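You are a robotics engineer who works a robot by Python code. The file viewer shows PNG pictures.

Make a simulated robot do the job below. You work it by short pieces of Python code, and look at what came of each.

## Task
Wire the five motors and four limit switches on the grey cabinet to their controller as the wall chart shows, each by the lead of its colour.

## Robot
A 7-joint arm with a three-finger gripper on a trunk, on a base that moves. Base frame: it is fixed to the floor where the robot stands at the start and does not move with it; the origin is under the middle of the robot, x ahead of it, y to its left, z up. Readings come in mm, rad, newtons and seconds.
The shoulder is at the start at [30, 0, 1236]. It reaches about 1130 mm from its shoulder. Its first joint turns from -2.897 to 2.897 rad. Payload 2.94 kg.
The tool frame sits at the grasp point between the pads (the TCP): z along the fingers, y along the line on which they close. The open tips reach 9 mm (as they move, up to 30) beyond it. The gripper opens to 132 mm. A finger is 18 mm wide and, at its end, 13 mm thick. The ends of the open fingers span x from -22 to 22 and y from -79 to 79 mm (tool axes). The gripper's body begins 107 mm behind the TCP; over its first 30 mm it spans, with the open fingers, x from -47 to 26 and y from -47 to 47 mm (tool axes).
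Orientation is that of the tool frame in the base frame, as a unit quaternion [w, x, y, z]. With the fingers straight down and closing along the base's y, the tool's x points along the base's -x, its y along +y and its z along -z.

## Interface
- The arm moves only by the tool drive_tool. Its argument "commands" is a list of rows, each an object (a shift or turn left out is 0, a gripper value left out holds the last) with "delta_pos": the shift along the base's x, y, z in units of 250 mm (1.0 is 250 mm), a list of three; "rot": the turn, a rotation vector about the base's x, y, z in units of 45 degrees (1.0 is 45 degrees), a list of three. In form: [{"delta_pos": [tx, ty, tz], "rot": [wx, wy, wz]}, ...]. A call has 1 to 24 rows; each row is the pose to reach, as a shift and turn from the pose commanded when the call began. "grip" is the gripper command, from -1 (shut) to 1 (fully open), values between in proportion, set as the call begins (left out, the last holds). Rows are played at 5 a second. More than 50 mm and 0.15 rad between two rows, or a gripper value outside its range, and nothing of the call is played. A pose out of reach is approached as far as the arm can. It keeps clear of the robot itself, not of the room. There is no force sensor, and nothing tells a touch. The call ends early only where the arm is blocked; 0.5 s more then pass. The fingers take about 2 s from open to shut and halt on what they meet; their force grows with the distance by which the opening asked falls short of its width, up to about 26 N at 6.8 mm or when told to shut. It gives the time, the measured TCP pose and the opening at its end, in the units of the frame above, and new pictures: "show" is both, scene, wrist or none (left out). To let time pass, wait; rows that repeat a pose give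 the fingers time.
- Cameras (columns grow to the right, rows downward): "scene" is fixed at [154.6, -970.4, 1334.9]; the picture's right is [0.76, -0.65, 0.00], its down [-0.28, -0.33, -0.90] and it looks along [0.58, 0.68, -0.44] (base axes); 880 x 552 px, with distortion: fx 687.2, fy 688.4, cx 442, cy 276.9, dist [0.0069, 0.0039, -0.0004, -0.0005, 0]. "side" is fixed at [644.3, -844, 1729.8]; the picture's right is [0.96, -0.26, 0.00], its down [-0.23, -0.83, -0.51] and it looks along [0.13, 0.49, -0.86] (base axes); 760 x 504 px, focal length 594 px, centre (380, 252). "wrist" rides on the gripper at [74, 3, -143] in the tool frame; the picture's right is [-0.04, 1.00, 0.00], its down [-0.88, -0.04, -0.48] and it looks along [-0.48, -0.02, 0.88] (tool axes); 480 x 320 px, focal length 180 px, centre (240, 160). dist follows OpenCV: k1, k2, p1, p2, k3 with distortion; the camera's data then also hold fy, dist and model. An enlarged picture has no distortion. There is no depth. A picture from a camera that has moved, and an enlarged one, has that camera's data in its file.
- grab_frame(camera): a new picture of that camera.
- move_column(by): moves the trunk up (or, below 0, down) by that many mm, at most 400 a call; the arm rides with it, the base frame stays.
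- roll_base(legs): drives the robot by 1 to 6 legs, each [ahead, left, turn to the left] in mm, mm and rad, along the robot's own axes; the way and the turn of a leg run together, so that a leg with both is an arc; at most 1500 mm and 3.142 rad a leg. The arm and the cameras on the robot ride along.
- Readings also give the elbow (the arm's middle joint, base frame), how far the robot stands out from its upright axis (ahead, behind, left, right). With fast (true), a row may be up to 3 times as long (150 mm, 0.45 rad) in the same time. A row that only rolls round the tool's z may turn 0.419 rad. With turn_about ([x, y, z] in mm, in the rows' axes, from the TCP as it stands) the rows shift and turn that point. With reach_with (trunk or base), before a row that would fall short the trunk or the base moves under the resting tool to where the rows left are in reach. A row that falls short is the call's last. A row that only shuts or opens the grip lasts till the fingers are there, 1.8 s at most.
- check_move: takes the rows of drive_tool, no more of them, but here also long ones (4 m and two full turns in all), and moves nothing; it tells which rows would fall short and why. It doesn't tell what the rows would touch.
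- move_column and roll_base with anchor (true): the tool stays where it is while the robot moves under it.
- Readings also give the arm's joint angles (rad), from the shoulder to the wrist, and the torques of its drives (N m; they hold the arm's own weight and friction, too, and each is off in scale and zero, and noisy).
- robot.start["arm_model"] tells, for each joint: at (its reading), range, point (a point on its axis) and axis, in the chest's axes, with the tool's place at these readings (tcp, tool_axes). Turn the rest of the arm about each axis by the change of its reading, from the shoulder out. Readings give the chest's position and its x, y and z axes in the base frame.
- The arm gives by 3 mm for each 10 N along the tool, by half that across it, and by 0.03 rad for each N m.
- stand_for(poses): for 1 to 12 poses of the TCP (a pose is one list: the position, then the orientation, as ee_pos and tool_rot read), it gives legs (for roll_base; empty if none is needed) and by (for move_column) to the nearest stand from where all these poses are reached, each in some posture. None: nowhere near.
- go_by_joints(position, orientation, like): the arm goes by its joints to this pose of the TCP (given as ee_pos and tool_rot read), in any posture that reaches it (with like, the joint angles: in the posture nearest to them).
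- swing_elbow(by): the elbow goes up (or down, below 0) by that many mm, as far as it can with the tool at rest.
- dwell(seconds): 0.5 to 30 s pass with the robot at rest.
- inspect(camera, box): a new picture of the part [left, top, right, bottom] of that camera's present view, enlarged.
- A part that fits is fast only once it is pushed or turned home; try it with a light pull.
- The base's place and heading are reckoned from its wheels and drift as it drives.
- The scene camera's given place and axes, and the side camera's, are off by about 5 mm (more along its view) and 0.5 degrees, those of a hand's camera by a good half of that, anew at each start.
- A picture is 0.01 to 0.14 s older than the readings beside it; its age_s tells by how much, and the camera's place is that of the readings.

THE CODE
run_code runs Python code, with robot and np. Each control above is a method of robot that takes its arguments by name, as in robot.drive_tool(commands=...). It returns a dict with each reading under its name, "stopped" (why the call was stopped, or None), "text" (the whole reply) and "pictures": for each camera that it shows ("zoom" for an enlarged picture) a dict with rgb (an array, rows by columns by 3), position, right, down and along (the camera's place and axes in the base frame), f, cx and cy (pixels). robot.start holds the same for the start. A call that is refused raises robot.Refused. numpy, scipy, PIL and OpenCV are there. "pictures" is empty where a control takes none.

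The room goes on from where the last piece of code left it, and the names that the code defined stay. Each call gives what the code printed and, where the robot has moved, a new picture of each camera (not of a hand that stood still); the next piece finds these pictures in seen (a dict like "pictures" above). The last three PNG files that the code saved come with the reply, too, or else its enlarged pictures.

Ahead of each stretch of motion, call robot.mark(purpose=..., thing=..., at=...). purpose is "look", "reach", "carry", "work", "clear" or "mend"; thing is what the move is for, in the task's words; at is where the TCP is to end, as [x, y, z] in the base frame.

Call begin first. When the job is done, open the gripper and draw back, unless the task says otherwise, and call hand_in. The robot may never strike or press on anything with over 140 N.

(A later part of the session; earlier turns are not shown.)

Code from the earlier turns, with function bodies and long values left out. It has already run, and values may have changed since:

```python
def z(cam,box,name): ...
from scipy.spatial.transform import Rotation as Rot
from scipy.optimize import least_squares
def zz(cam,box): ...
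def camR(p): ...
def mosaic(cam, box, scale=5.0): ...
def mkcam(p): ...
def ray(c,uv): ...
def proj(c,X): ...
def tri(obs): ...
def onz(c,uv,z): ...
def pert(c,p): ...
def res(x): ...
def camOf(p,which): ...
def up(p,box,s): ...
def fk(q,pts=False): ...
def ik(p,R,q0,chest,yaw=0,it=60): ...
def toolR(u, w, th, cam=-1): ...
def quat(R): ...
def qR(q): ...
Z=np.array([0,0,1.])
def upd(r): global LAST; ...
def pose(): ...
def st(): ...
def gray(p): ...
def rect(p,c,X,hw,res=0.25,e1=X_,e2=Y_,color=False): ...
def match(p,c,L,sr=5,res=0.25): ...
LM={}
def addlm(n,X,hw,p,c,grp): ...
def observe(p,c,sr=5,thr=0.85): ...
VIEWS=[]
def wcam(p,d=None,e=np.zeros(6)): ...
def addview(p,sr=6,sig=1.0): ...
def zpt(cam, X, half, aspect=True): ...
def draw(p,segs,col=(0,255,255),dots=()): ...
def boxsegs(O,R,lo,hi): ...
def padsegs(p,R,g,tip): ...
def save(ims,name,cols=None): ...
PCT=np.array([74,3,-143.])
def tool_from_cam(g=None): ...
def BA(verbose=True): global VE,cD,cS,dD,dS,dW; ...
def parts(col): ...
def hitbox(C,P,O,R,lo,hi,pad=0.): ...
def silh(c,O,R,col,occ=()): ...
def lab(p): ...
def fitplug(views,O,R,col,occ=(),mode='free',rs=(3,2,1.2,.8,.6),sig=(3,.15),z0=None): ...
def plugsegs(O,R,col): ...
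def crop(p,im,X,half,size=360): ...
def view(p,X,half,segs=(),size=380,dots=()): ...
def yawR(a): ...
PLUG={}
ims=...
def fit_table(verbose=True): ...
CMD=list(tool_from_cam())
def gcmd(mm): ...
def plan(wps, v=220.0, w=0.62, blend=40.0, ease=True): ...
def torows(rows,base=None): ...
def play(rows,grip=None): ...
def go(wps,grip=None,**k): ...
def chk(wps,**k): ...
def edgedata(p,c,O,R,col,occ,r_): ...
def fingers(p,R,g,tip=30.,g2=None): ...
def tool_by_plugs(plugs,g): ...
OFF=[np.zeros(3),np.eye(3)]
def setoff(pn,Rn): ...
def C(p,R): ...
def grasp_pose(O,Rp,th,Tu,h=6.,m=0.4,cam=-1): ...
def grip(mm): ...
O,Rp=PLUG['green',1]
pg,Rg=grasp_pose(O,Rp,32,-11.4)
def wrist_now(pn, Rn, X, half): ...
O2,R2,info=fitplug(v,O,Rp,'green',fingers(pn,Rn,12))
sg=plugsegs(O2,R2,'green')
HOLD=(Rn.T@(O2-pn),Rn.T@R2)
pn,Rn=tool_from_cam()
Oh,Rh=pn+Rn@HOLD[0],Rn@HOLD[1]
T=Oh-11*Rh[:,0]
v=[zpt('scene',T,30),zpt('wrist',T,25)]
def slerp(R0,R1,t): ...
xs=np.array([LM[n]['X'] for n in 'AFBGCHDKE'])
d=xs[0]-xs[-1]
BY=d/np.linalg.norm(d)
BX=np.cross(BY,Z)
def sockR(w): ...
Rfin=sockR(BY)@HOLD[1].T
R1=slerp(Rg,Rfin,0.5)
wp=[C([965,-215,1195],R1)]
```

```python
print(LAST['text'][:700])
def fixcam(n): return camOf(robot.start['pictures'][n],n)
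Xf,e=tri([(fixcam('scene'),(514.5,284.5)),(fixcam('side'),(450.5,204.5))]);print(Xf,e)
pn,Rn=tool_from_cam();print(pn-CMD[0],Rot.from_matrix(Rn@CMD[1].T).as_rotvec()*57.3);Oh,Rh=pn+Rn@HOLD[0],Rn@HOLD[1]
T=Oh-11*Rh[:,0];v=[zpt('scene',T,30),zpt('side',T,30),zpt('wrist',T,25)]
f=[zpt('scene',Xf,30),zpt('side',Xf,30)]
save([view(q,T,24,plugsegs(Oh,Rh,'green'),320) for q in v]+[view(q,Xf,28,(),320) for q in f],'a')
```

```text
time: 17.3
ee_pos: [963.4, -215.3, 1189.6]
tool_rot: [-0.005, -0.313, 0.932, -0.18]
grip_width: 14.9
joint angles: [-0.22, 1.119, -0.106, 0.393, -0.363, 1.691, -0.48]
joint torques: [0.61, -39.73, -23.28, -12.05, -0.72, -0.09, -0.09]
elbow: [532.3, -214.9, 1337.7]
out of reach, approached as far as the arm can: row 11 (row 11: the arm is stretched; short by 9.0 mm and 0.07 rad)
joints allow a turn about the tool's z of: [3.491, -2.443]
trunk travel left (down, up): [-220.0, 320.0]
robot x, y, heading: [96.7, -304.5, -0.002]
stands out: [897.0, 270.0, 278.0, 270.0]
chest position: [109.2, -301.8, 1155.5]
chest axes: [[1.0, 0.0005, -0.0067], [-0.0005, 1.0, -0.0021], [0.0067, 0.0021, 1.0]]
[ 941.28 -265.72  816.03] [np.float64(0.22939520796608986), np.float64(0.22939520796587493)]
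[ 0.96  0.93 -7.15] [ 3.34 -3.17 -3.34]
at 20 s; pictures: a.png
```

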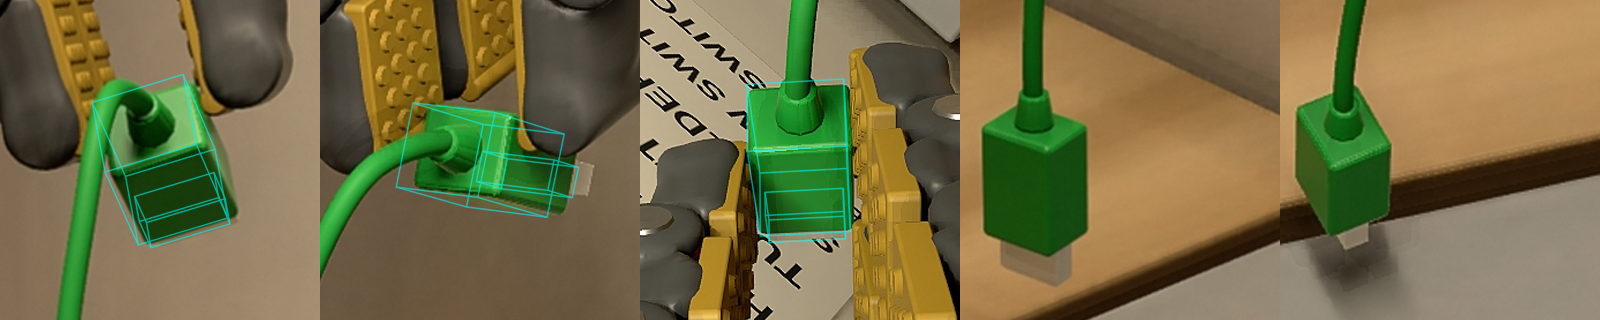

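```python
def chk(wps,**k):
    rows=plan(wps,**k);s=int(np.ceil(len(rows)/24));rows=rows[::-1][::s][::-1]
    t=robot.check_move(commands=torows(rows))['text']
    if 'every row is in reach' not in t: print(t[:500]);return False
    return True
CMD[0],CMD[1]=pn-[0,0,2.5],Rn
def tool_for(O,Rp):
    R=Rp@HOLD[1].T;return O-R@HOLD[0],R
S=LM['WM']['X'];ph,Rfin=tool_for(S+[0,0,30],sockR(BY))
wp=[C([950,-300,1125],slerp(Rn,Rfin,.3)),C([925,-470,1030],slerp(Rn,Rfin,.7)),C(ph+[10,0,65],Rfin),C(ph,Rfin)]
robot.mark(purpose='carry',thing='green lead',at=[float(a) for a in ph])
if chk(wp): go(wp,v=150,w=0.5,blend=35);st()
print(tool_from_cam()[0]-CMD[0])
```

```text
{'time': 24.4, 'stopped': None, 'ee_pos': [769.9, -553.4, 875.6], 'tool_rot': [-0.334, -0.608, 0.631, -0.348], 'grip_width': 14.9, 'joint angles': [0.037, 0.752, 0.527, 1.304, -1.276, 1.079, -0.599]}
[-4.9  -3.    1.73]
at 25 s; pictures: scene, wrist, side
```

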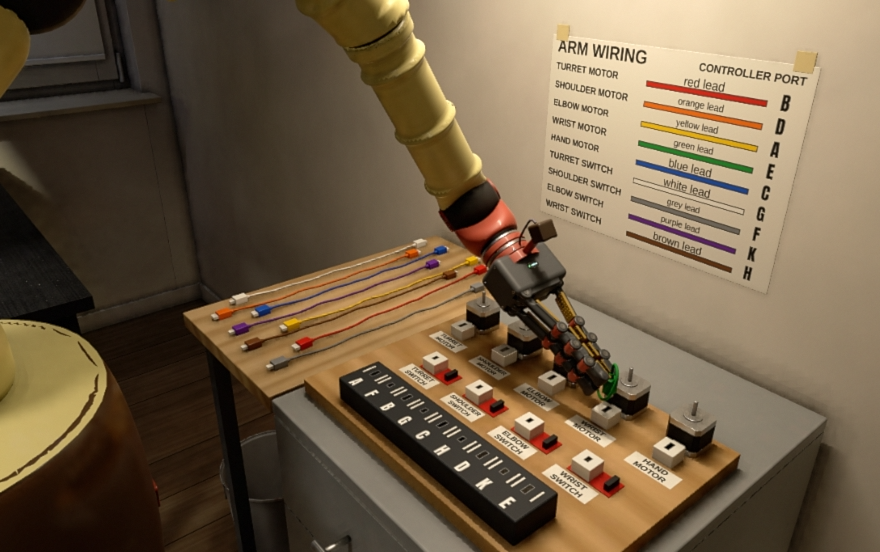

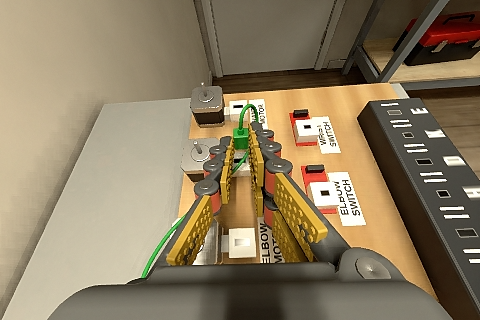

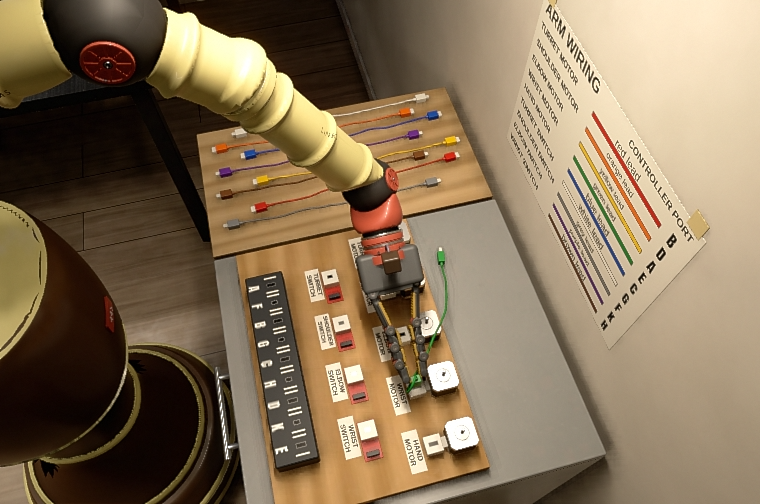

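```python
def tool_by_lm(add=False,box=[60,20,460,260]):
    Wm=mosaic('wrist',box,4);p0,R0=tool_from_cam(Wm);e=np.zeros(6)
    for sr,thr in((7,.85),(2.5,.88)):
        o=observe(Wm,wcam(Wm,None,e),sr,thr)
        if len(o)<3: print('few landmarks',len(o));return p0,R0,0
        X=np.array([LM[n]['X'] for n in o]);uv=np.array([m[0] for m in o.values()])
        r=least_squares(lambda e:np.r_[(proj(wcam(Wm,None,e),X)-uv).ravel()/.5,e[:3]/2,e[3:]/.004],e,loss='cauchy',x_scale=[1,1,1,.003,.003,.003]);e=r.x
    Rn=Rot.from_rotvec(e[3:]).as_matrix()@R0;pn=Wm['position']+e[:3]-Rn@PCT
    print('lm',len(o),'e',e*[1,1,1,57.3,57.3,57.3],'tcp shift',pn-p0,'rms px',round(np.sqrt(np.mean(r.fun[:-6]**2))*.5,2))
    if add: VIEWS.append(dict(c=mkcam(Wm),o={n:m[0] for n,m in o.items()},sig=2.0))
    return pn,Rn,len(o)
pn,Rn,_=tool_by_lm(True)
Oh,Rh=pn+Rn@HOLD[0],Rn@HOLD[1];T=Oh
v=[zpt('scene',T,55),zpt('side',T,55),wrist_now(pn,Rn,T,45)]
save([view(q,T,h,plugsegs(Oh,Rh,'green'),560) for q,h in zip(v,(55,55,45))],'a')
```

```text
lm 12 e [ 3.51  0.58 -2.39 -0.02  0.27 -0.14] tcp shift [ 2.65  0.51 -2.39] rms px 0.26
at 25 s; pictures: a.png
```

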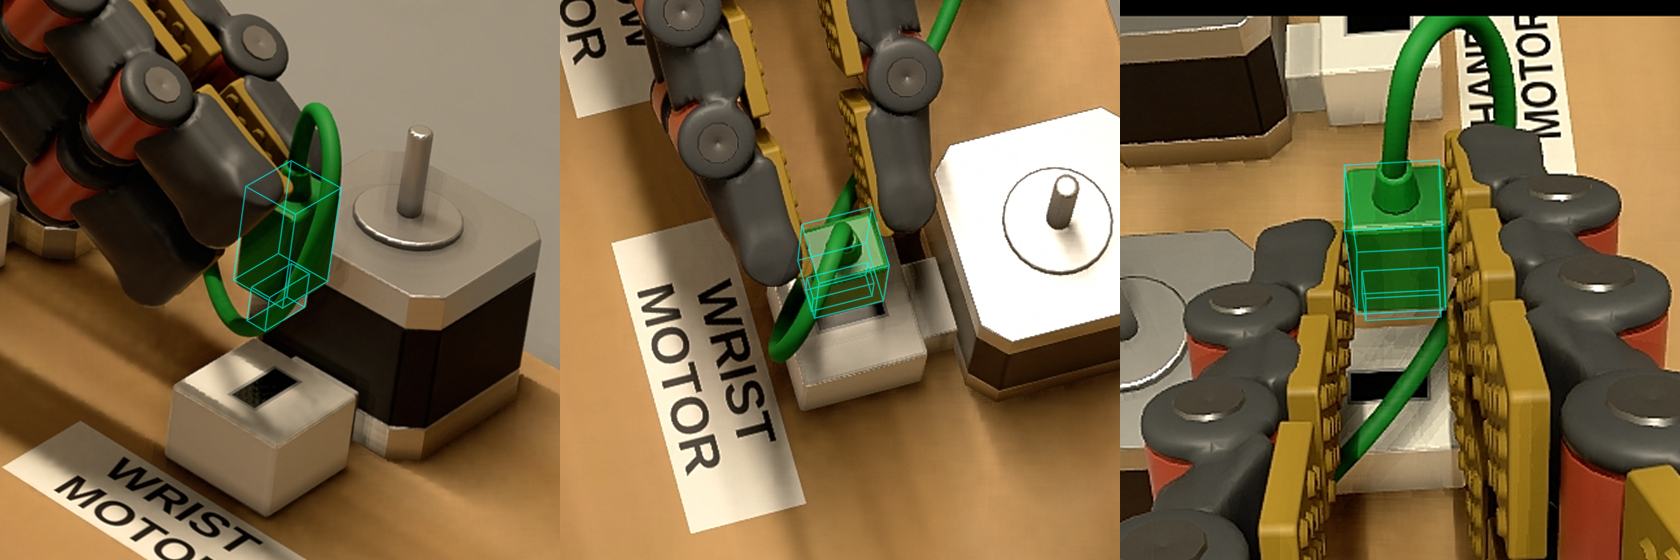

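```python
setoff(pn,Rn)
Ry=Rot.from_rotvec(BY*np.radians(40)).as_matrix()
pa,Ra=tool_for(S+[-60,10,105],Ry@sockR(BY))
pb,Rb=tool_for(S+[-10,0,85],Rot.from_rotvec(BY*np.radians(8)).as_matrix()@sockR(BY))
wp=[C(pb,Rb),C(pa,Ra)]
robot.mark(purpose='mend',thing='green lead',at=[float(a) for a in pa])
if chk(wp): go(wp,v=130,w=0.55,blend=25);st()
```

```text
off [-2.24 -2.49 -0.66] [ 0.06 -0.12 -0.07]
{'time': 26.9, 'stopped': None, 'ee_pos': [731.1, -540.4, 944.5], 'tool_rot': [0.528, 0.694, -0.477, 0.112], 'grip_width': 15.0, 'joint angles': [0.016, 0.848, 0.356, 1.246, -1.016, 1.459, -1.393]}
at 27 s; pictures: scene, wrist, side
```

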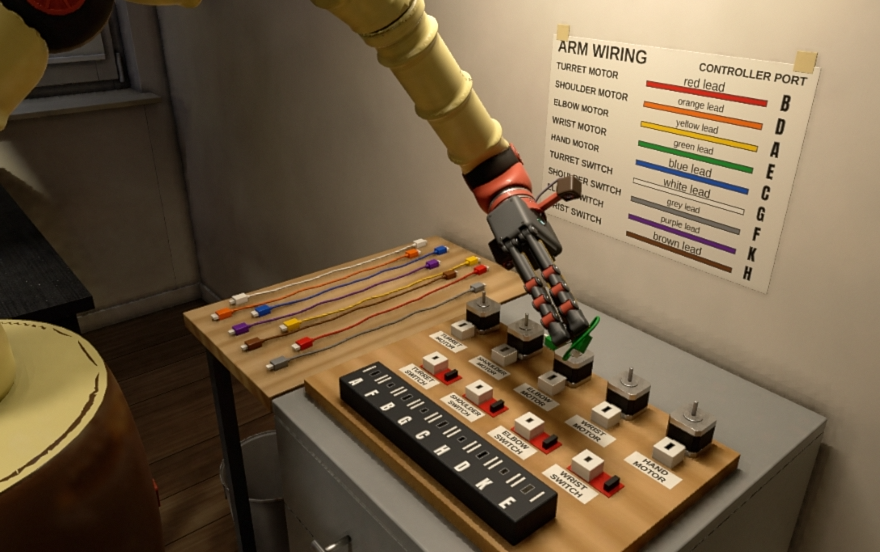

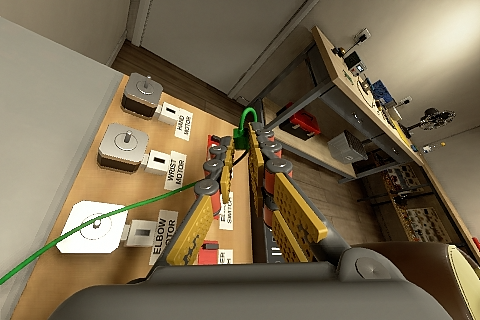

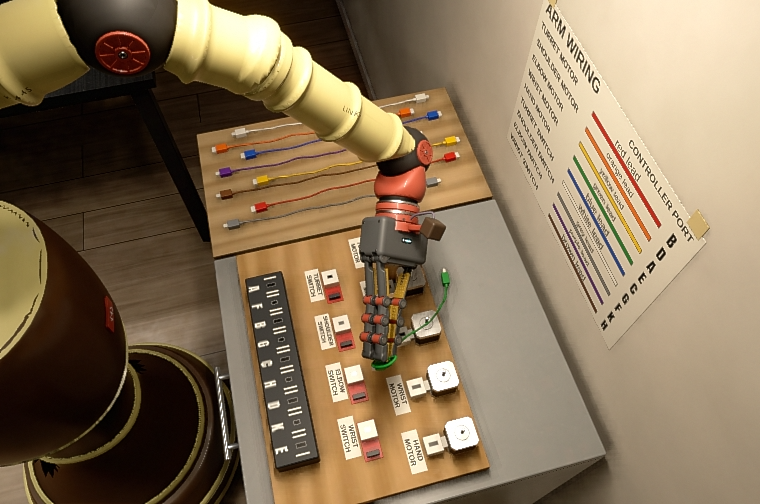

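```python
pn,Rn,_=tool_by_lm(True)
Oh,Rh=pn+Rn@HOLD[0],Rn@HOLD[1];T=Oh
v=[zpt('scene',T,55),zpt('side',T,55),wrist_now(pn,Rn,T,45)]
save([view(q,T,h,(),560) for q,h in zip(v,(55,55,45))],'a')
```

```text
lm 7 e [ 3.91  0.96 -2.03  0.09  0.07 -0.12] tcp shift [ 3.61  1.31 -2.05] rms px 0.16
at 27 s; pictures: a.png
```

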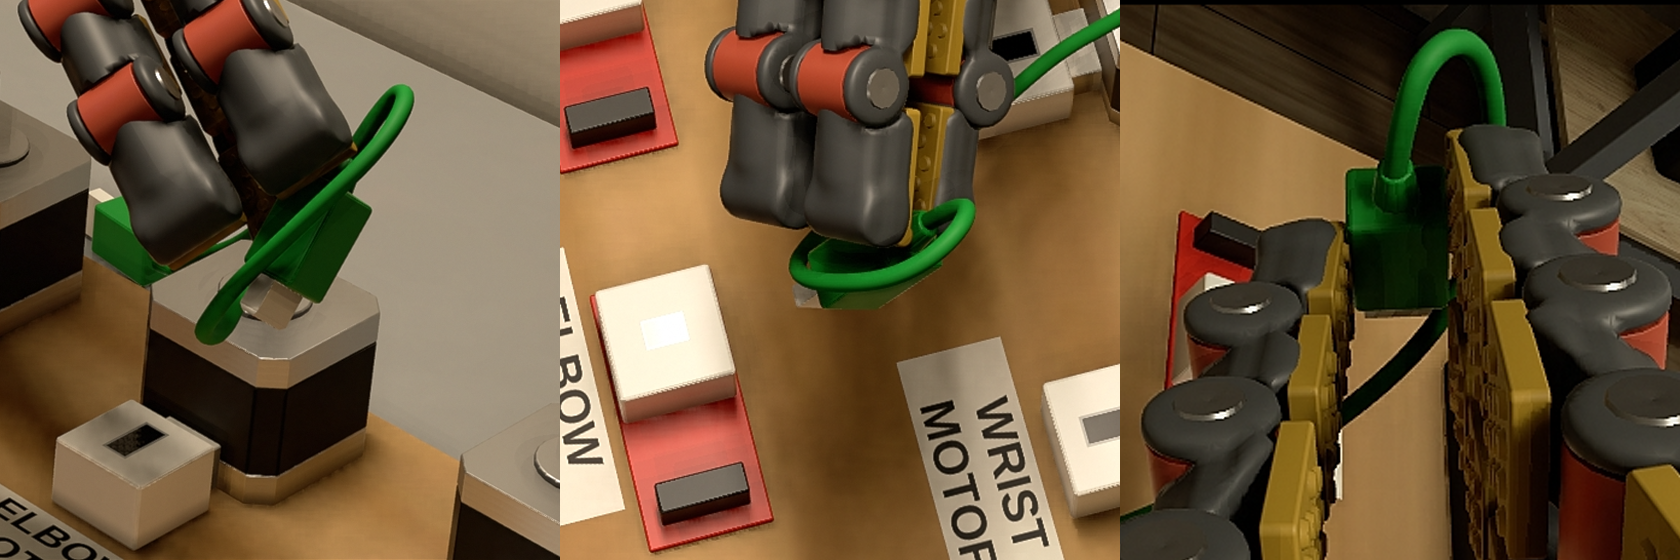

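```python
def plugR(yaw,pitch,roll=0):
    # nose azimuth, nose-down pitch, roll about the nose (deg); w up at 0,0,0
    return Rot.from_euler('ZYX',[yaw,pitch,roll],degrees=True).as_matrix()
pa,Ra=tool_for(np.array([765,-570,940.]),plugR(80,55))
pb,Rb=tool_for(np.array([785,-560,965.]),plugR(80,20))
pc,Rc=tool_for(np.array([770,-570,965.]),plugR(140,15))
wp=[C(pa,Ra),C(pb,Rb),C(pc,Rc)]
robot.mark(purpose='mend',thing='green lead',at=[float(a) for a in pc])
if chk(wp): go(wp,v=130,w=0.62,blend=25);st()
pn,Rn=tool_from_cam();T=pn+Rn@HOLD[0]
v=[zpt('scene',T,70),zpt('side',T,70),zpt('wrist',T,60)]
save([view(q,T,h,(),420) for q,h in zip(v,(70,70,60))],'a')
```

```text
{'time': 32.9, 'stopped': None, 'ee_pos': [781.4, -580.1, 1003.4], 'tool_rot': [-0.055, 0.925, -0.348, -0.141], 'grip_width': 15.0, 'joint angles': [0.438, 0.853, 0.161, 0.974, 0.091, 1.44, -2.885]}
at 33 s; pictures: scene, wrist, side, a.png
```

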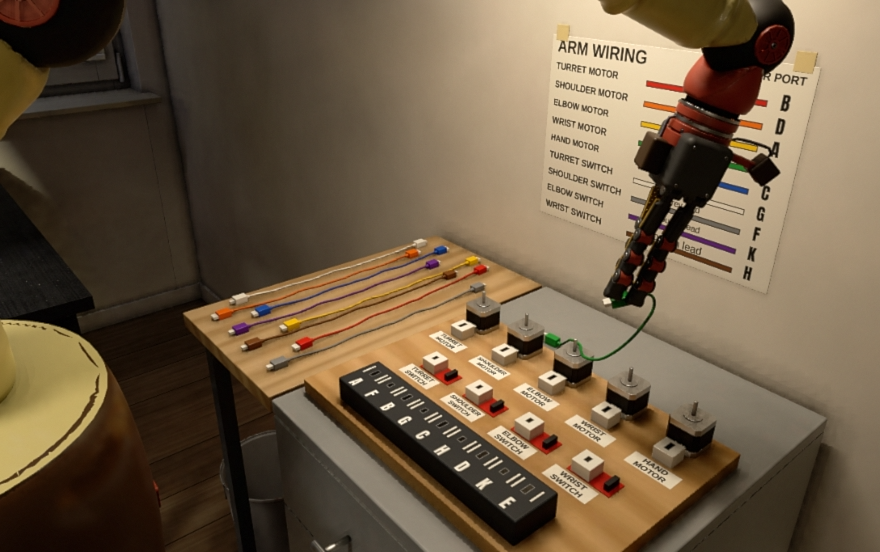

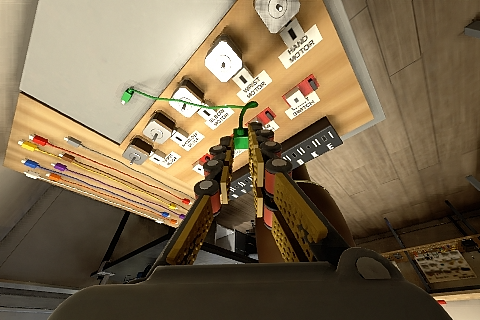

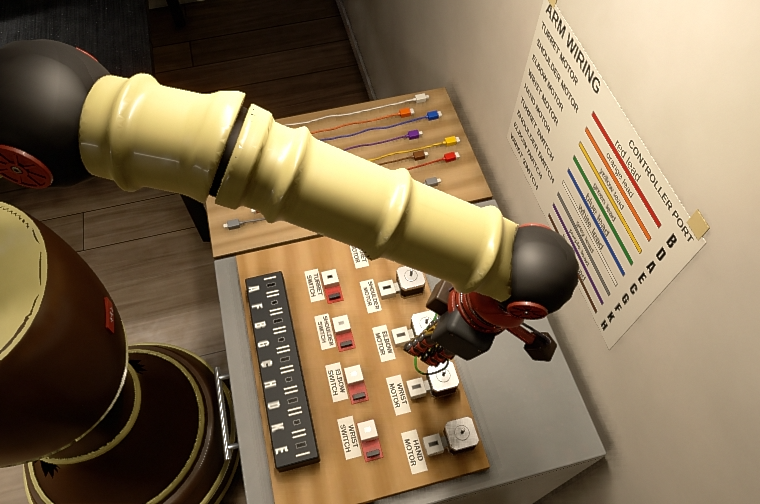

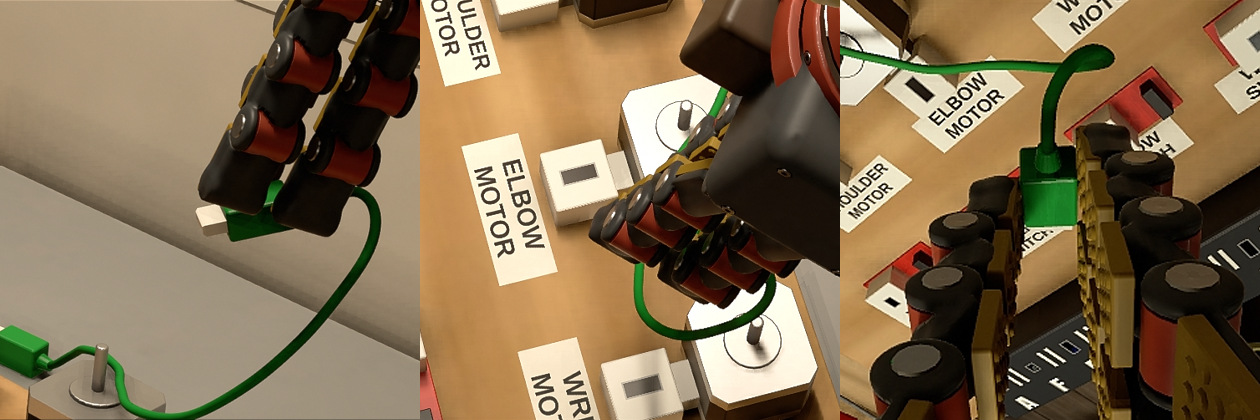

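```python
pn,Rn,_=tool_by_lm(True)
g0=robot.grab_frame(camera='wrist')['pictures']['wrist']
Xf,e=tri([(fixcam('scene'),(552,341)),(wcam(g0),(127,95))]);print(Xf,e)
f=[zpt('scene',Xf,30),wrist_now(pn,Rn,Xf,30)]
save([view(q,Xf,30,(),400) for q in f],'a')
print(onz(fixcam('side'),(605,456),774.4),onz(fixcam('side'),(495,200),774.4),onz(fixcam('scene'),(826,416),774.4),onz(fixcam('side'),(215,261),774.4))
```

```text
lm 26 e [ 3.61 -3.76 -1.9  -0.02  0.06  0.09] tcp shift [ 3.37 -3.92 -1.84] rms px 0.14
[ 894.24 -390.66  782.48] [np.float64(2.4001108109871265), np.float64(2.4001108109871674)]
[1028.13 -753.24  774.4 ] [1042.39 -253.3   774.4 ] [1034.76 -749.36  774.4 ] [ 494.7  -240.06  774.4 ]
at 33 s; pictures: a.png
```

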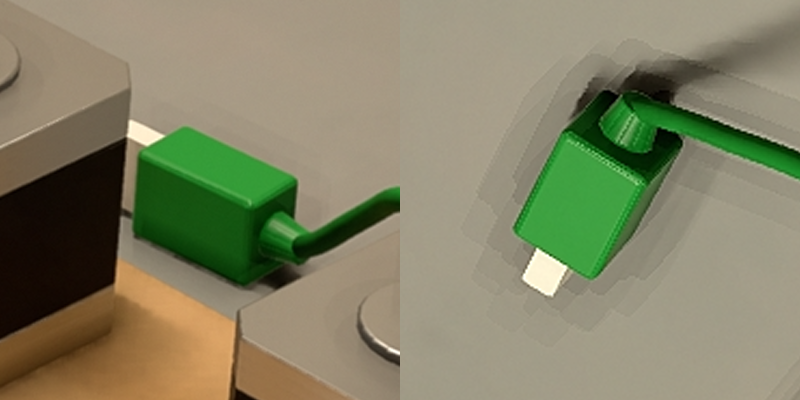

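```python
def holdfor(th,Tu,h=6.):
    p,R=grasp_pose(np.zeros(3),np.eye(3),th,Tu,h);return (R.T@(-p),R.T)
H15,H32=holdfor(15,-22),holdfor(32,-11.4)
def tf(H,O,Rp):
    R=Rp@H[1].T;return np.array(O,float)-R@H[0],R
def track(seq,ch,q,lab_=''):
    for n,(p,R) in seq:
        q,e=ik(p,R,q,np.array(ch,float),it=150)
        print('  ',n.ljust(8),q,round(e,3),round(np.linalg.norm(p-R[:,2]*268-ch-np.array([27,0,0]))))
for ch in ([105,-306,1155],[155,-440,1190]):
    print(ch);ch=np.array(ch,float)
    for col,port,dev in(('purple','K','ES'),('blue','C','HM'),('white','G','TS'),('grey','F','SS')):
        O,Rp=PLUG[col,0];yp=LM[port]['X'][1]
        seq=[('pick',tf(H15,O,Rp)),('hang',tf(H15,[900,O[1],1180],plugR(172,50))),('land',tf(H15,[920,yp,1150],plugR(160,50))),('mid',tf(H15,[740,yp,990],plugR(150,65,-30))),(port,tf(H15,LM[port]['X'],sockR(BY))),
             ('pick2',tf(H32,[930,yp,780],plugR(0,0))),(dev,tf(H32,LM[dev]['X'],sockR(BY)))]
        print(col);track(seq,ch,[-.5,.8,.4,1.3,0,1,-2.5])
print(Rot.from_matrix(plugR(150,65,-30).T@sockR(BY)).magnitude()*57.3,Rot.from_matrix(plugR(150,65,30).T@sockR(BY)).magnitude()*57.3)
```

```text
[105, -306, 1155]
purple
   pick     [-0.47  0.55  0.53  1.58  0.21  0.72 -2.84] 0.0 567
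   hang     [-0.43  0.46  0.19  1.19 -0.43  0.82 -2.35] 0.0 733
   land     [ 0.34  0.5   0.17  1.23 -0.    0.64 -3.  ] 0.132 727
   mid      [ 0.79 -1.29  1.66  0.98  1.15  1.08 -3.  ] 1.956 492
   K        [-0.01  0.16  1.65  0.89 -1.43  1.35 -0.46] 0.0 510
   pick2    [ 0.42  0.6   1.22  0.38  0.49  0.48 -0.81] 0.0 699
   ES       [-0.05  0.33  1.37  0.83 -1.17  1.16 -0.68] 0.0 585
blue
   pick     [-0.48  0.69  0.45  1.41  0.18  0.84 -2.82] 0.0 634
   hang     [-0.47  0.5   0.18  1.14 -0.45  0.86 -2.31] 0.0 746
   land     [ 0.2   0.41  0.22  1.31 -0.15  0.61 -2.89] 0.0 701
   mid      [ 0.63 -1.47  1.66  1.2   1.13  0.94 -3.  ] 1.818 434
   C        [-0.23  0.19  1.65  0.83 -1.23  1.45 -0.47] 0.0 523
   pick2    [ 0.28  0.46  1.41  0.34  0.37  0.41 -0.58] 0.0 664
   HM       [ 0.17  0.6   1.22  0.52 -1.23  1.1  -0.92] 0.0 677
white
   pick     [-0.57  0.74  0.42  1.34  0.19  0.87 -2.7 ] 0.0 657
   hang     [-0.55  0.6   0.14  1.03 -0.47  0.94 -2.26] 0.0 775
   land     [ 0.15  0.4   0.22  1.33 -0.2   0.61 -2.81] 0.0 696
   mid      [ 0.56 -1.47  1.66  1.24  1.11  0.88 -3.  ] 1.756 418
   G        [-0.3   0.21  1.64  0.8  -1.17  1.49 -0.47] 0.0 532
   pick2    [ 0.23  0.42  1.46  0.33  0.32  0.4  -0.49] 0.0 656
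   TS       [-0.36  0.43  1.35  0.66 -0.93  1.37 -0.66] 0.0 625
grey
   pick     [-0.26  0.47  0.58  1.7   0.12  0.66 -2.98] 0.0 521
   hang     [-0.24  0.33  0.24  1.33 -0.34  0.7  -2.56] 0.0 694
   land     [ 0.04  0.36  0.26  1.33 -0.3   0.63 -2.64] 0.0 690
   mid      [ 0.29  0.19  0.35  2.2  -0.62 -0.58 -2.59] 0.0 394
   F        [-0.42  1.16 -0.18  2.03  2.05 -1.36 -3.  ] 0.259 555
   pick2    [ 0.12  1.07 -0.19  1.75  2.06  0.08 -2.17] 0.0 644
   SS       [-0.21  1.1  -0.18  1.9   1.98 -1.12 -3.  ] 0.499 599
[155, -440, 1190]
purple
   pick     [-0.71  0.67  0.51  1.46  0.3   0.7  -2.67] 0.0 606
   hang     [-0.63  0.54  0.18  1.15 -0.54  0.88 -2.1 ] 0.0 744
   land     [ 0.16  0.3   0.25  1.52 -0.23  0.48 -2.78] 0.0 638
   mid      [ 0.62 -1.47  1.66  1.35  1.15  0.88 -3.  ] 1.714 373
   K        [-0.33  1.16 -0.06  2.12  1.9  -1.28 -3.  ] 0.063 503
   pick2    [ 0.25  1.13 -0.26  1.88  2.38  0.19 -2.6 ] 0.0 616
   ES       [-0.31  1.14 -0.18  1.98  2.02 -1.09 -3.  ] 0.363 573
blue
   pick     [-0.69  0.81  0.42  1.29  0.25  0.84 -2.65] 0.0 672
   hang     [-0.67  0.6   0.17  1.07 -0.54  0.93 -2.09] 0.0 762
   land     [-0.01  0.26  0.29  1.52 -0.42  0.52 -2.48] 0.0 631
   mid      [ 0.24 -0.21  0.96  1.99 -0.55 -0.57 -2.61] 0.0 336
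   C        [-0.53  1.22 -0.16  2.06  2.13 -1.32 -3.  ] 0.162 542
   pick2    [ 0.08  1.21 -0.45  2.02  2.86  0.19 -2.97] 0.039 600
   HM       [-0.04  1.19 -0.18  1.79  1.84 -1.07 -3.  ] 0.536 631
white
   pick     [-0.78  0.89  0.37  1.18  0.24  0.9  -2.53] 0.0 707
   hang     [-0.74  0.75  0.1   0.9  -0.53  1.04 -2.08] 0.0 801
   land     [-0.07  0.27  0.3   1.52 -0.46  0.54 -2.39] 0.0 632
   mid      [ 0.14 -0.64  1.44  1.72 -0.61 -0.37 -2.45] 0.0 330
   G        [-0.59  1.23 -0.17  2.02  2.2  -1.35 -3.  ] 0.198 559
   pick2    [ 0.02  1.22 -0.45  2.04  2.86  0.18 -3.  ] 0.146 598
   TS       [-0.59  1.21 -0.18  1.72  2.33 -1.26 -3.  ] 0.476 652
grey
   pick     [-0.53  0.54  0.6   1.65  0.24  0.6  -2.82] 0.0 534
   hang     [-0.47  0.34  0.26  1.37 -0.52  0.72 -2.22] 0.0 680
   land     [-0.18  0.27  0.31  1.48 -0.53  0.6  -2.24] 0.0 640
   mid      [-0.07 -0.85  1.66  1.61 -0.19 -0.21 -2.72] 0.0 327
   F        [-0.69  1.25 -0.18  1.9   2.31 -1.42 -3.  ] 0.267 597
   pick2    [-0.09  1.21 -0.45  2.01  0.27 -0.19 -0.18] 0.0 601
   SS       [-0.46  1.17 -0.18  1.87  2.19 -1.16 -3.  ] 0.418 607
93.90245734373161 39.84069540851013
at 33 s; pictures: none, as the robot has not moved
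```

```python
def gomark(purpose,thing,wp,**k):
    g=k.pop('grip',None)
    if not chk(wp,**k): raise RuntimeError('not in reach')
    robot.mark(purpose=purpose,thing=thing,at=[float(a) for a in wp[-1][0]])
    ok=go(wp,grip=g,**k);st()
    if 'out of reach' in LAST['text']: print(LAST['text'])
    return ok
robot.mark(purpose='mend',thing='green lead',at=[float(a) for a in pose()[0]])
p_b,R_b=tool_from_cam();d0=p_b-CMD[0]
upd(robot.roll_base(legs=[[30,-110,0]],anchor=True));st()
p_a,R_a=tool_from_cam();print(p_a-p_b,d0,LAST['chest position'])
CMD[0]=CMD[0]+(p_a-p_b)
OFF[0]=np.zeros(3);OFF[1]=np.eye(3)
wp=[C(*tool_for(np.array([850,-545,1080.]),plugR(150,35))),C(*tool_for(np.array([950,-545,1165.]),plugR(158,52)))]
gomark('mend','green lead',wp,v=130,w=0.5)
```

```text
{'time': 35.9, 'stopped': None, 'ee_pos': [783.4, -580.3, 1003.8], 'tool_rot': [-0.055, 0.925, -0.348, -0.141], 'grip_width': 15.0, 'joint angles': [0.314, 0.639, 0.267, 1.227, 0.129, 1.285, -2.791]}
[ 2.4  -1.59  0.71] [-4.5   1.16  0.67] [141.5, -416.6, 1163.2]
{'time': 39.6, 'stopped': None, 'ee_pos': [940.7, -540.5, 1204.2], 'tool_rot': [0.025, 0.966, -0.196, 0.17], 'grip_width': 15.2, 'joint angles': [0.14, 0.494, 0.176, 1.121, -0.084, 1.011, -2.847]}
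at 40 s; pictures: scene, wrist, side
```

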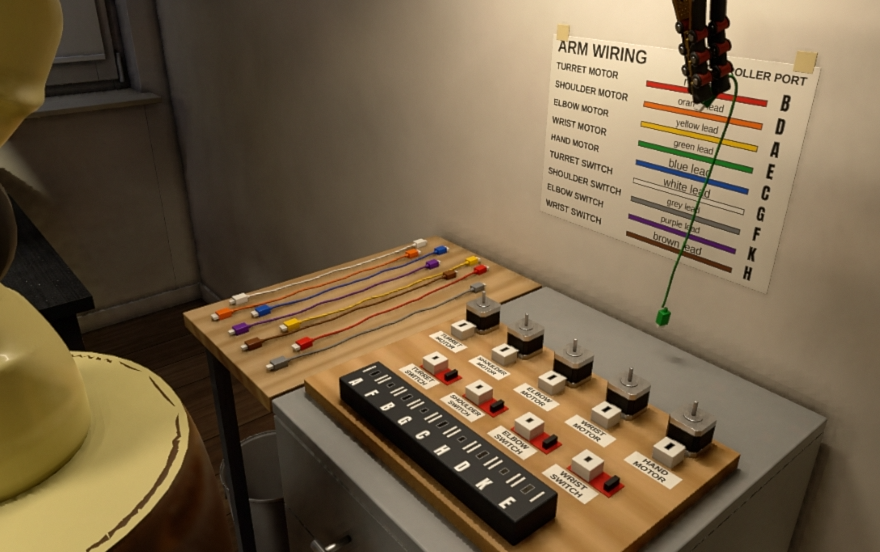

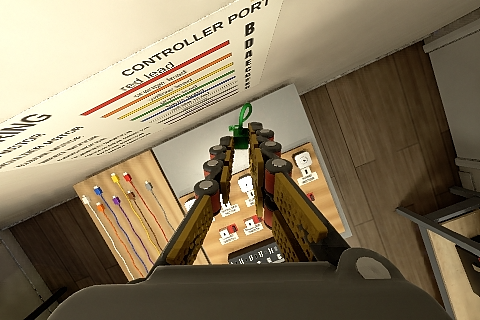

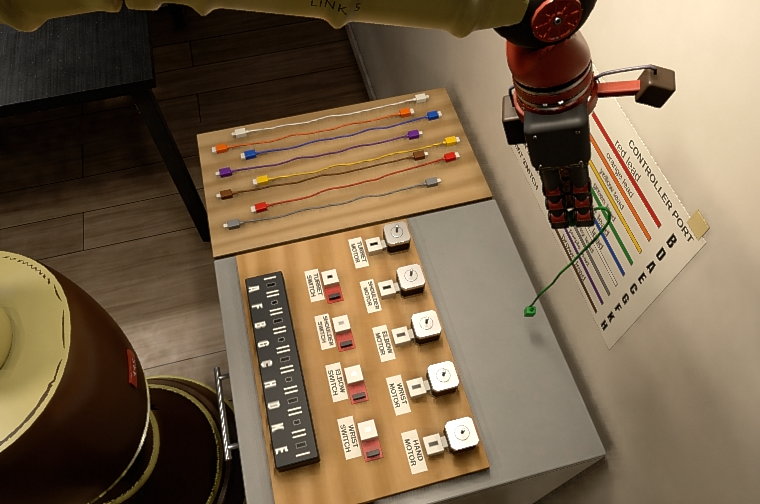

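```python
robot.grab_frame(camera='scene')
def blob(cam,uv,col,rad=25):
    g=robot.grab_frame(camera=cam)['pictures'][cam]['rgb'];return g
Xf,e=tri([(fixcam('scene'),(663.5,317)),(fixcam('side'),(530.5,311.5))]);print(Xf,e)
pn,Rn=tool_from_cam();Oh,Rh=pn+Rn@HOLD[0],Rn@HOLD[1]
T=Oh-11*Rh[:,0];v=[zpt('scene',T,30),zpt('wrist',T,25)]
f=[zpt('scene',Xf,40),zpt('side',Xf,40)]
save([view(q,T,24,plugsegs(Oh,Rh,'green'),400) for q in v]+[view(q,Xf,35,(),400) for q in f],'a');print(LAST['time'])
```

```text
[ 986.95 -520.72  845.06] [np.float64(0.08547229501646054), np.float64(0.08547229501661141)]
39.6
at 45 s; pictures: a.png
```

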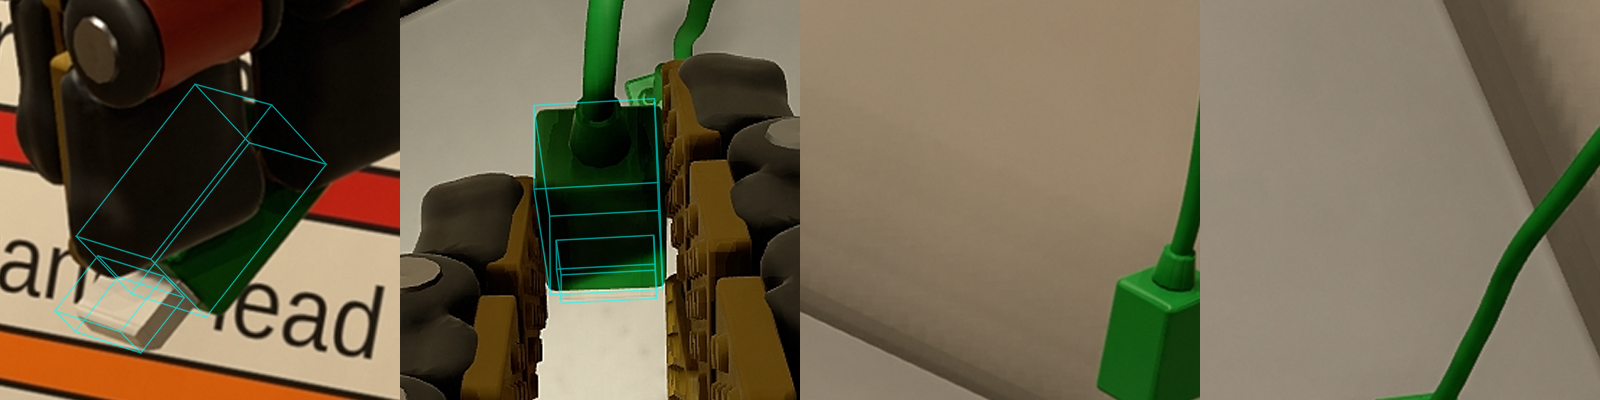

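```python
for i in range(3):
    f=[zpt('scene',Xf+[10,-25,0],70),zpt('side',Xf+[10,-25,0],70)]
    if i==0: ims=[]
    ims+=[view(q,Xf+[10,-25,0],60,(),260) for q in f]
save(ims,'a')
```

```text
at 45 s; pictures: a.png
```

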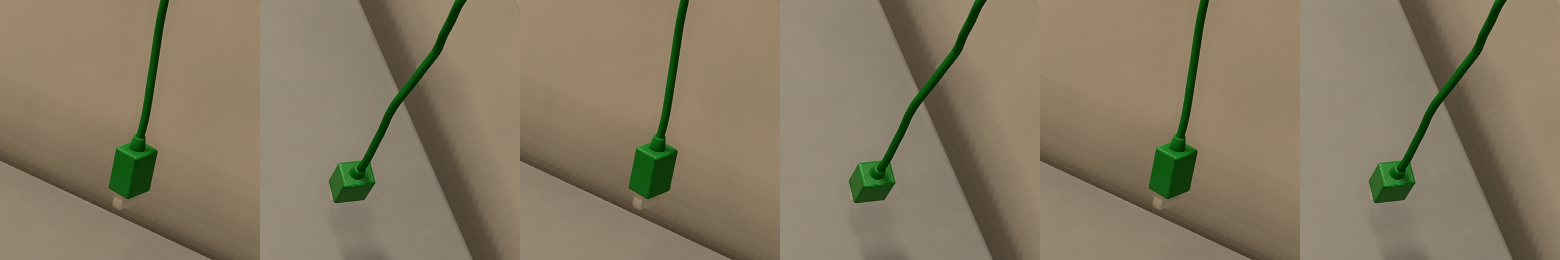

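```python
Xf,e=tri([(f[0]['cam'],proj(f[0]['cam'],Xf+[10,-25,0])),(f[1]['cam'],proj(f[1]['cam'],Xf+[10,-25,0]))])
R0_=plugR(158,52);Rf=sockR(BY);S=LM['WM']['X']
wp=[C(*tool_for(np.array([945,-665,1128.]),R0_)),C(*tool_for(np.array([938,-658,1105.]),R0_)),C(*tool_for(np.array([900,-610,1050.]),slerp(R0_,Rf,.15))),C(*tool_for(np.array([845,-600,965.]),slerp(R0_,Rf,.55))),
    C(*tool_for(S+[-2,0,85],Rf)),C(*tool_for(S+[-2,0,32],Rf))]
gomark('carry','green lead',wp,v=105,w=0.6,blend=20)
pn,Rn,_=tool_by_lm(True)
Oh,Rh=pn+Rn@HOLD[0],Rn@HOLD[1];T=Oh
v=[zpt('scene',T,40),zpt('side',T,40),wrist_now(pn,Rn,T,35)]
O2,R2,info=fitplug(v,Oh,Rh,'green',fingers(pn,Rn,15));print(O2-Oh,Rot.from_matrix(R2@Rh.T).as_rotvec()*57.3,info,O2-S)
save([view(q,T,h,plugsegs(O2,R2,'green'),500) for q,h in zip(v,(40,40,32))],'a')
```

```text
{'time': 51.1, 'stopped': None, 'ee_pos': [769.3, -548.4, 875.1], 'tool_rot': [-0.337, -0.611, 0.628, -0.345], 'grip_width': 15.2, 'joint angles': [-0.152, 0.611, 0.812, 1.168, -1.131, 1.175, -0.565]}
lm 12 e [ 1.08  2.28 -2.08 -0.05  0.26 -0.09] tcp shift [ 0.33  2.16 -2.04] rms px 0.25
[-0.28 -0.34 -0.7 ] [0.62 0.17 1.1 ] {'inl': [130, 92, 101], 'n': [156, 104, 163]} [-5.9   3.43 28.1 ]
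at 51 s; pictures: scene, wrist, side, a.png
```

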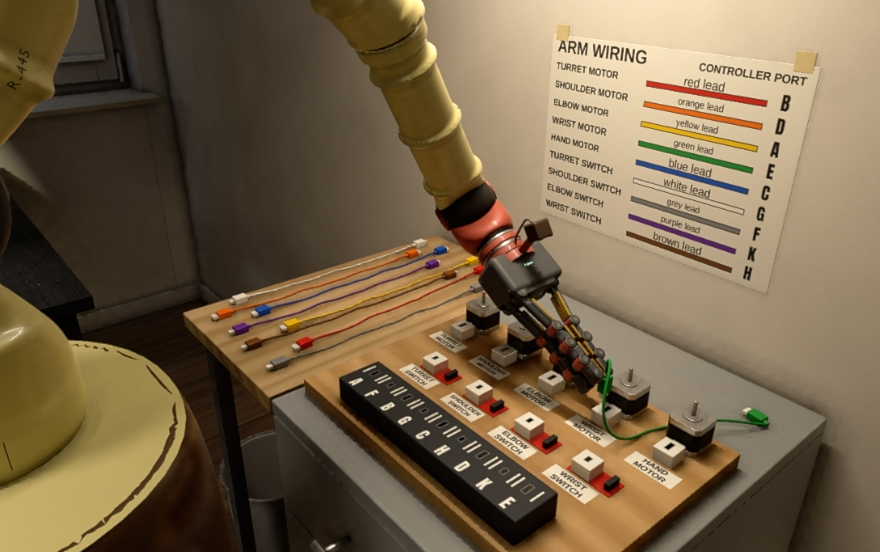

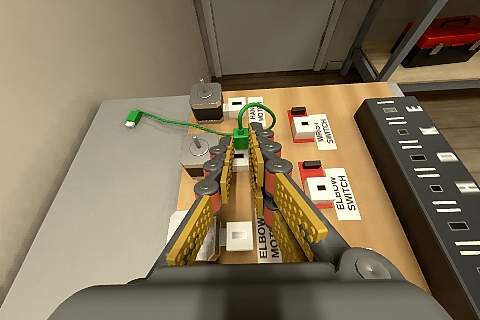

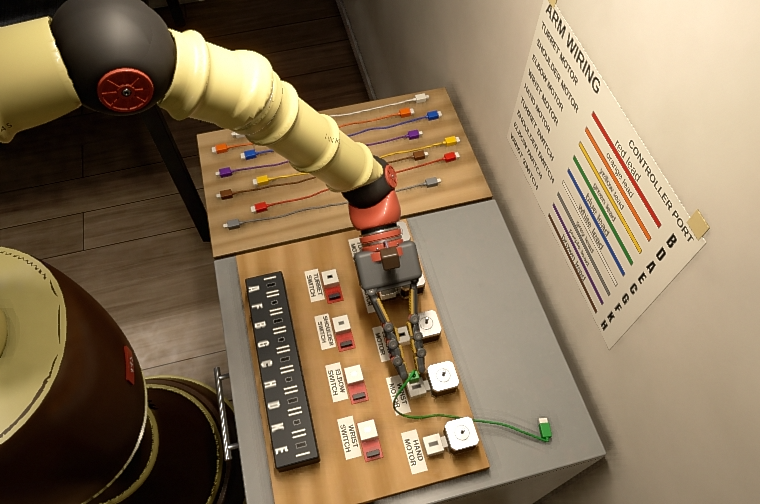

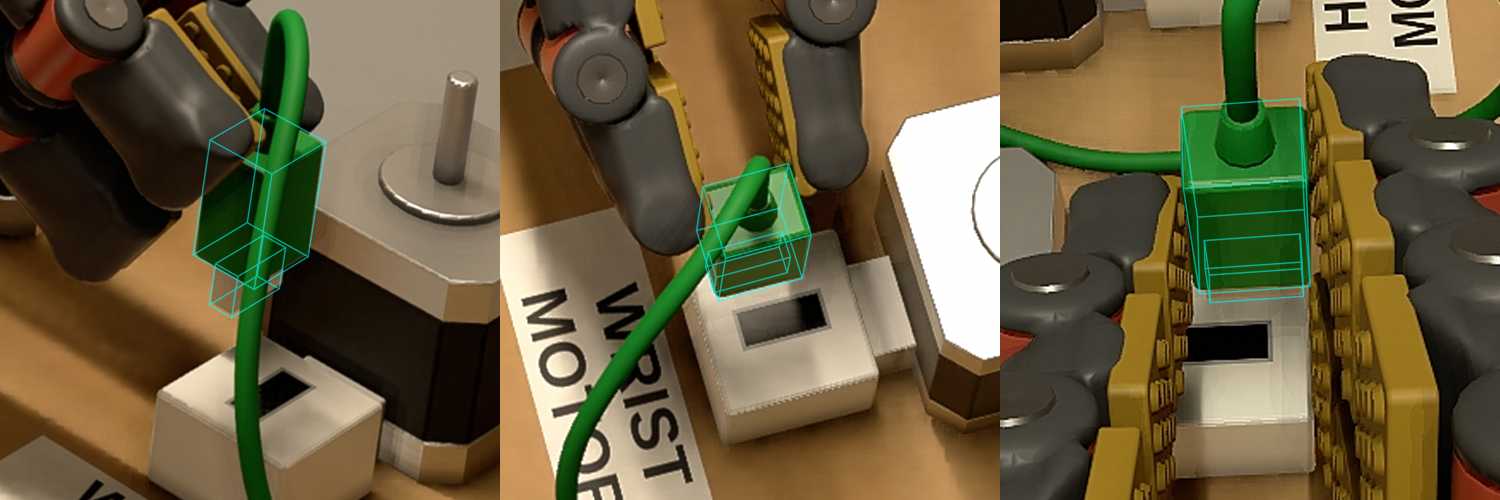

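```python
def sethold(pn,Rn,O,R):
    global HOLD
    HOLD=(Rn.T@(O-pn),Rn.T@R)
def report(O,R,S,Rf):
    print('nose tip off',O+8*R[:,0]-S,'front face',O-S,'rot',Rot.from_matrix(R@Rf.T).as_rotvec()*57.3)
def look(col,S,Rf,half=26,show=True,g=None,add=False,size=420,cams=('scene','side','wrist')):
    global pn,Rn,O2,R2,v
    pn,Rn,nl=tool_by_lm(add)
    if nl==0: pn=pn+SHIFT[0]
    else: SHIFT[0]=pn-tool_from_cam()[0]
    Oh,Rh=pn+Rn@HOLD[0],Rn@HOLD[1];T=Oh-4*Rh[:,0]
    v=[zpt('scene',T,35),zpt('side',T,35),wrist_now(pn,Rn,T,30)]
    occ=fingers(pn,Rn,g or LAST['grip_width'])
    if S is not None: occ=occ+[(S,np.array([BX,BY,Z]).T,(-13,-13,-18),(13,13,-.4))]
    O2,R2,info=fitplug([q for q,n in zip(v,('scene','side','wrist')) if n in cams],Oh,Rh,col,occ,rs=(2,1.2,.8,.6),sig=(2,.06))
    print('in-hand change',Rh.T@(O2-Oh),Rot.from_matrix(Rh.T@R2).as_rotvec()*57.3,info)
    if S is not None: report(O2,R2,S,Rf)
    if show: save([view(q,T,h,plugsegs(O2,R2,col),size) for q,h in zip(v,(half,half,half*.9))],'a')
SHIFT=[np.zeros(3)]
sethold(pn,Rn,O2,R2);setoff(pn,Rn);report(O2,R2,S,Rf)
gomark('carry','green lead',[C(*tool_for(S+[-.3,0,20],Rf)),C(*tool_for(S+[-.3,0,10.5],Rf))],v=25,blend=3)
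look('green',S,Rf)
```

```text
off [-3.44  3.69 -3.11] [ 0.16  0.28 -0.08]
nose tip off [-5.96  3.53 20.1 ] front face [-5.9   3.43 28.1 ] rot [0.77 0.46 1.02]
{'time': 52.7, 'stopped': None, 'ee_pos': [775.1, -550.7, 857.0], 'tool_rot': [-0.342, -0.6, 0.633, -0.348], 'grip_width': 15.2, 'joint angles': [-0.147, 0.67, 0.801, 1.121, -1.134, 1.187, -0.545]}
lm 7 e [ 2.06  1.81 -3.12 -0.07  0.23 -0.16] tcp shift [ 1.27  1.63 -3.04] rms px 0.25
in-hand change [-0.01 -0.33 -0.06] [ 1.19 -0.07 -0.92] {'inl': [114, 92, 106], 'n': [156, 105, 172]}
nose tip off [ 0.85 -0.    2.69] front face [ 0.71 -0.01 10.69] rot [ 0.07 -1.01 -1.21]
at 53 s; pictures: scene, wrist, side, a.png
```

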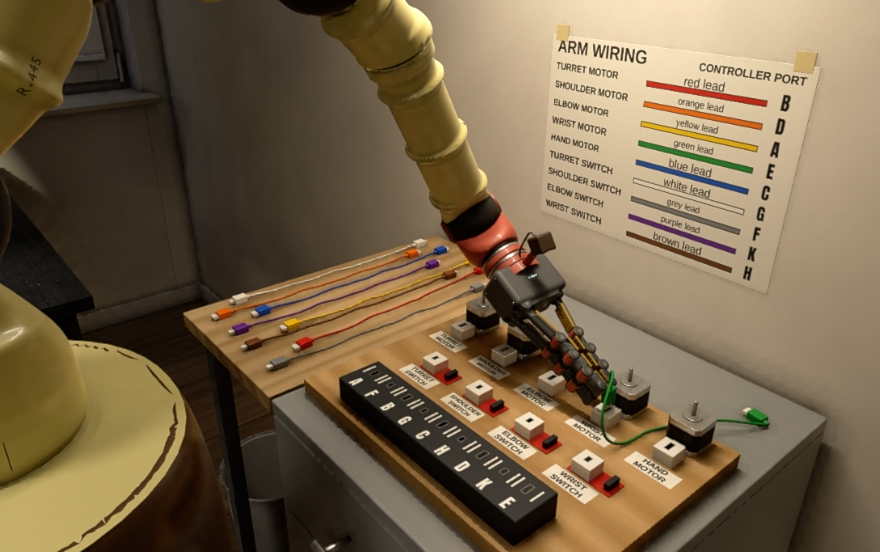

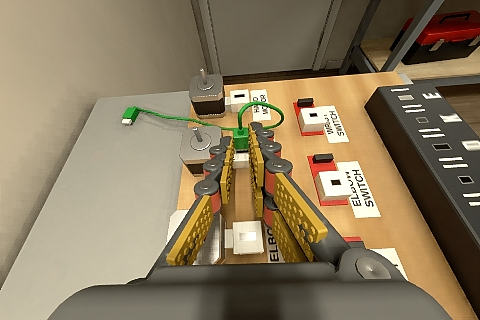

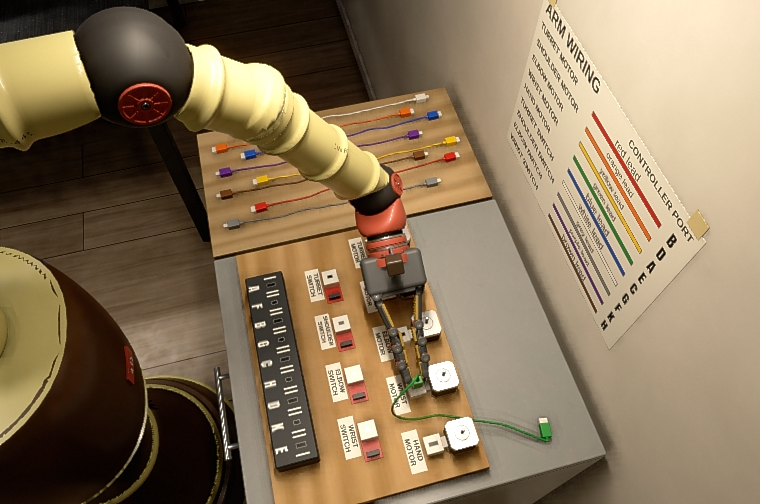

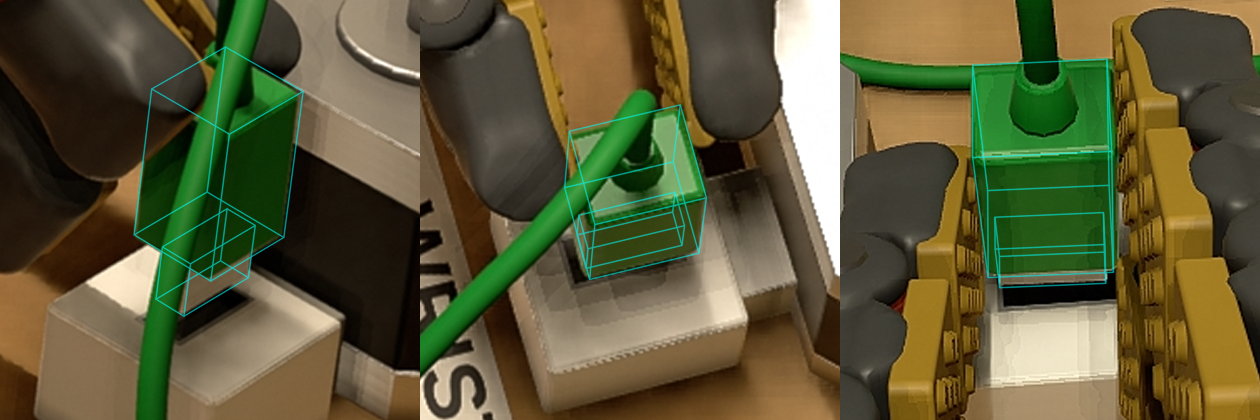

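```python
def push(d,steps=None,hold=1):
    # relative straight push from the commanded pose; lateral part first
    p0,R0=CMD;d=np.array(d,float);n=steps or max(int(abs(d[2])/2.5),2)
    rows=[(p0+[d[0],d[1],d[2]*(i/n)],R0) for i in range(0 if np.hypot(*d[:2])>.3 else 1,n+1)]
    return play(rows+[rows[-1]]*hold)
e=O2+8*R2[:,0]-S
robot.mark(purpose='work',thing='green lead',at=[float(a) for a in pn+[0,0,-11]])
tq0=np.array(LAST['joint torques']);pn0=pn.copy()
push([-e[0],-e[1],-(e[2]+8+1.2)]);st();print(np.array(LAST['joint torques'])-tq0)
look('green',S,Rf);print('hand moved',pn-pn0)
```

```text
{'time': 54.1, 'stopped': None, 'ee_pos': [773.6, -551.0, 850.8], 'tool_rot': [-0.344, -0.596, 0.632, -0.356], 'grip_width': 15.2, 'joint angles': [-0.152, 0.695, 0.803, 1.105, -1.145, 1.194, -0.525]}
[-0.27  6.93  3.12  0.68  1.27 -3.19 -0.23]
lm 8 e [ 2.84  2.67 -2.38 -0.04  0.23 -0.11] tcp shift [ 2.13  2.58 -2.35] rms px 0.24
in-hand change [-0.02 -0.38 -0.41] [ 0.33  1.15 -0.96] {'inl': [83, 89, 85], 'n': [119, 105, 144]}
nose tip off [-0.17  0.1  -3.63] front face [-0.38  0.37  4.36] rot [-1.92 -1.51 -0.41]
hand moved [-1.33  1.1  -6.78]
at 54 s; pictures: scene, wrist, side, a.png
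```

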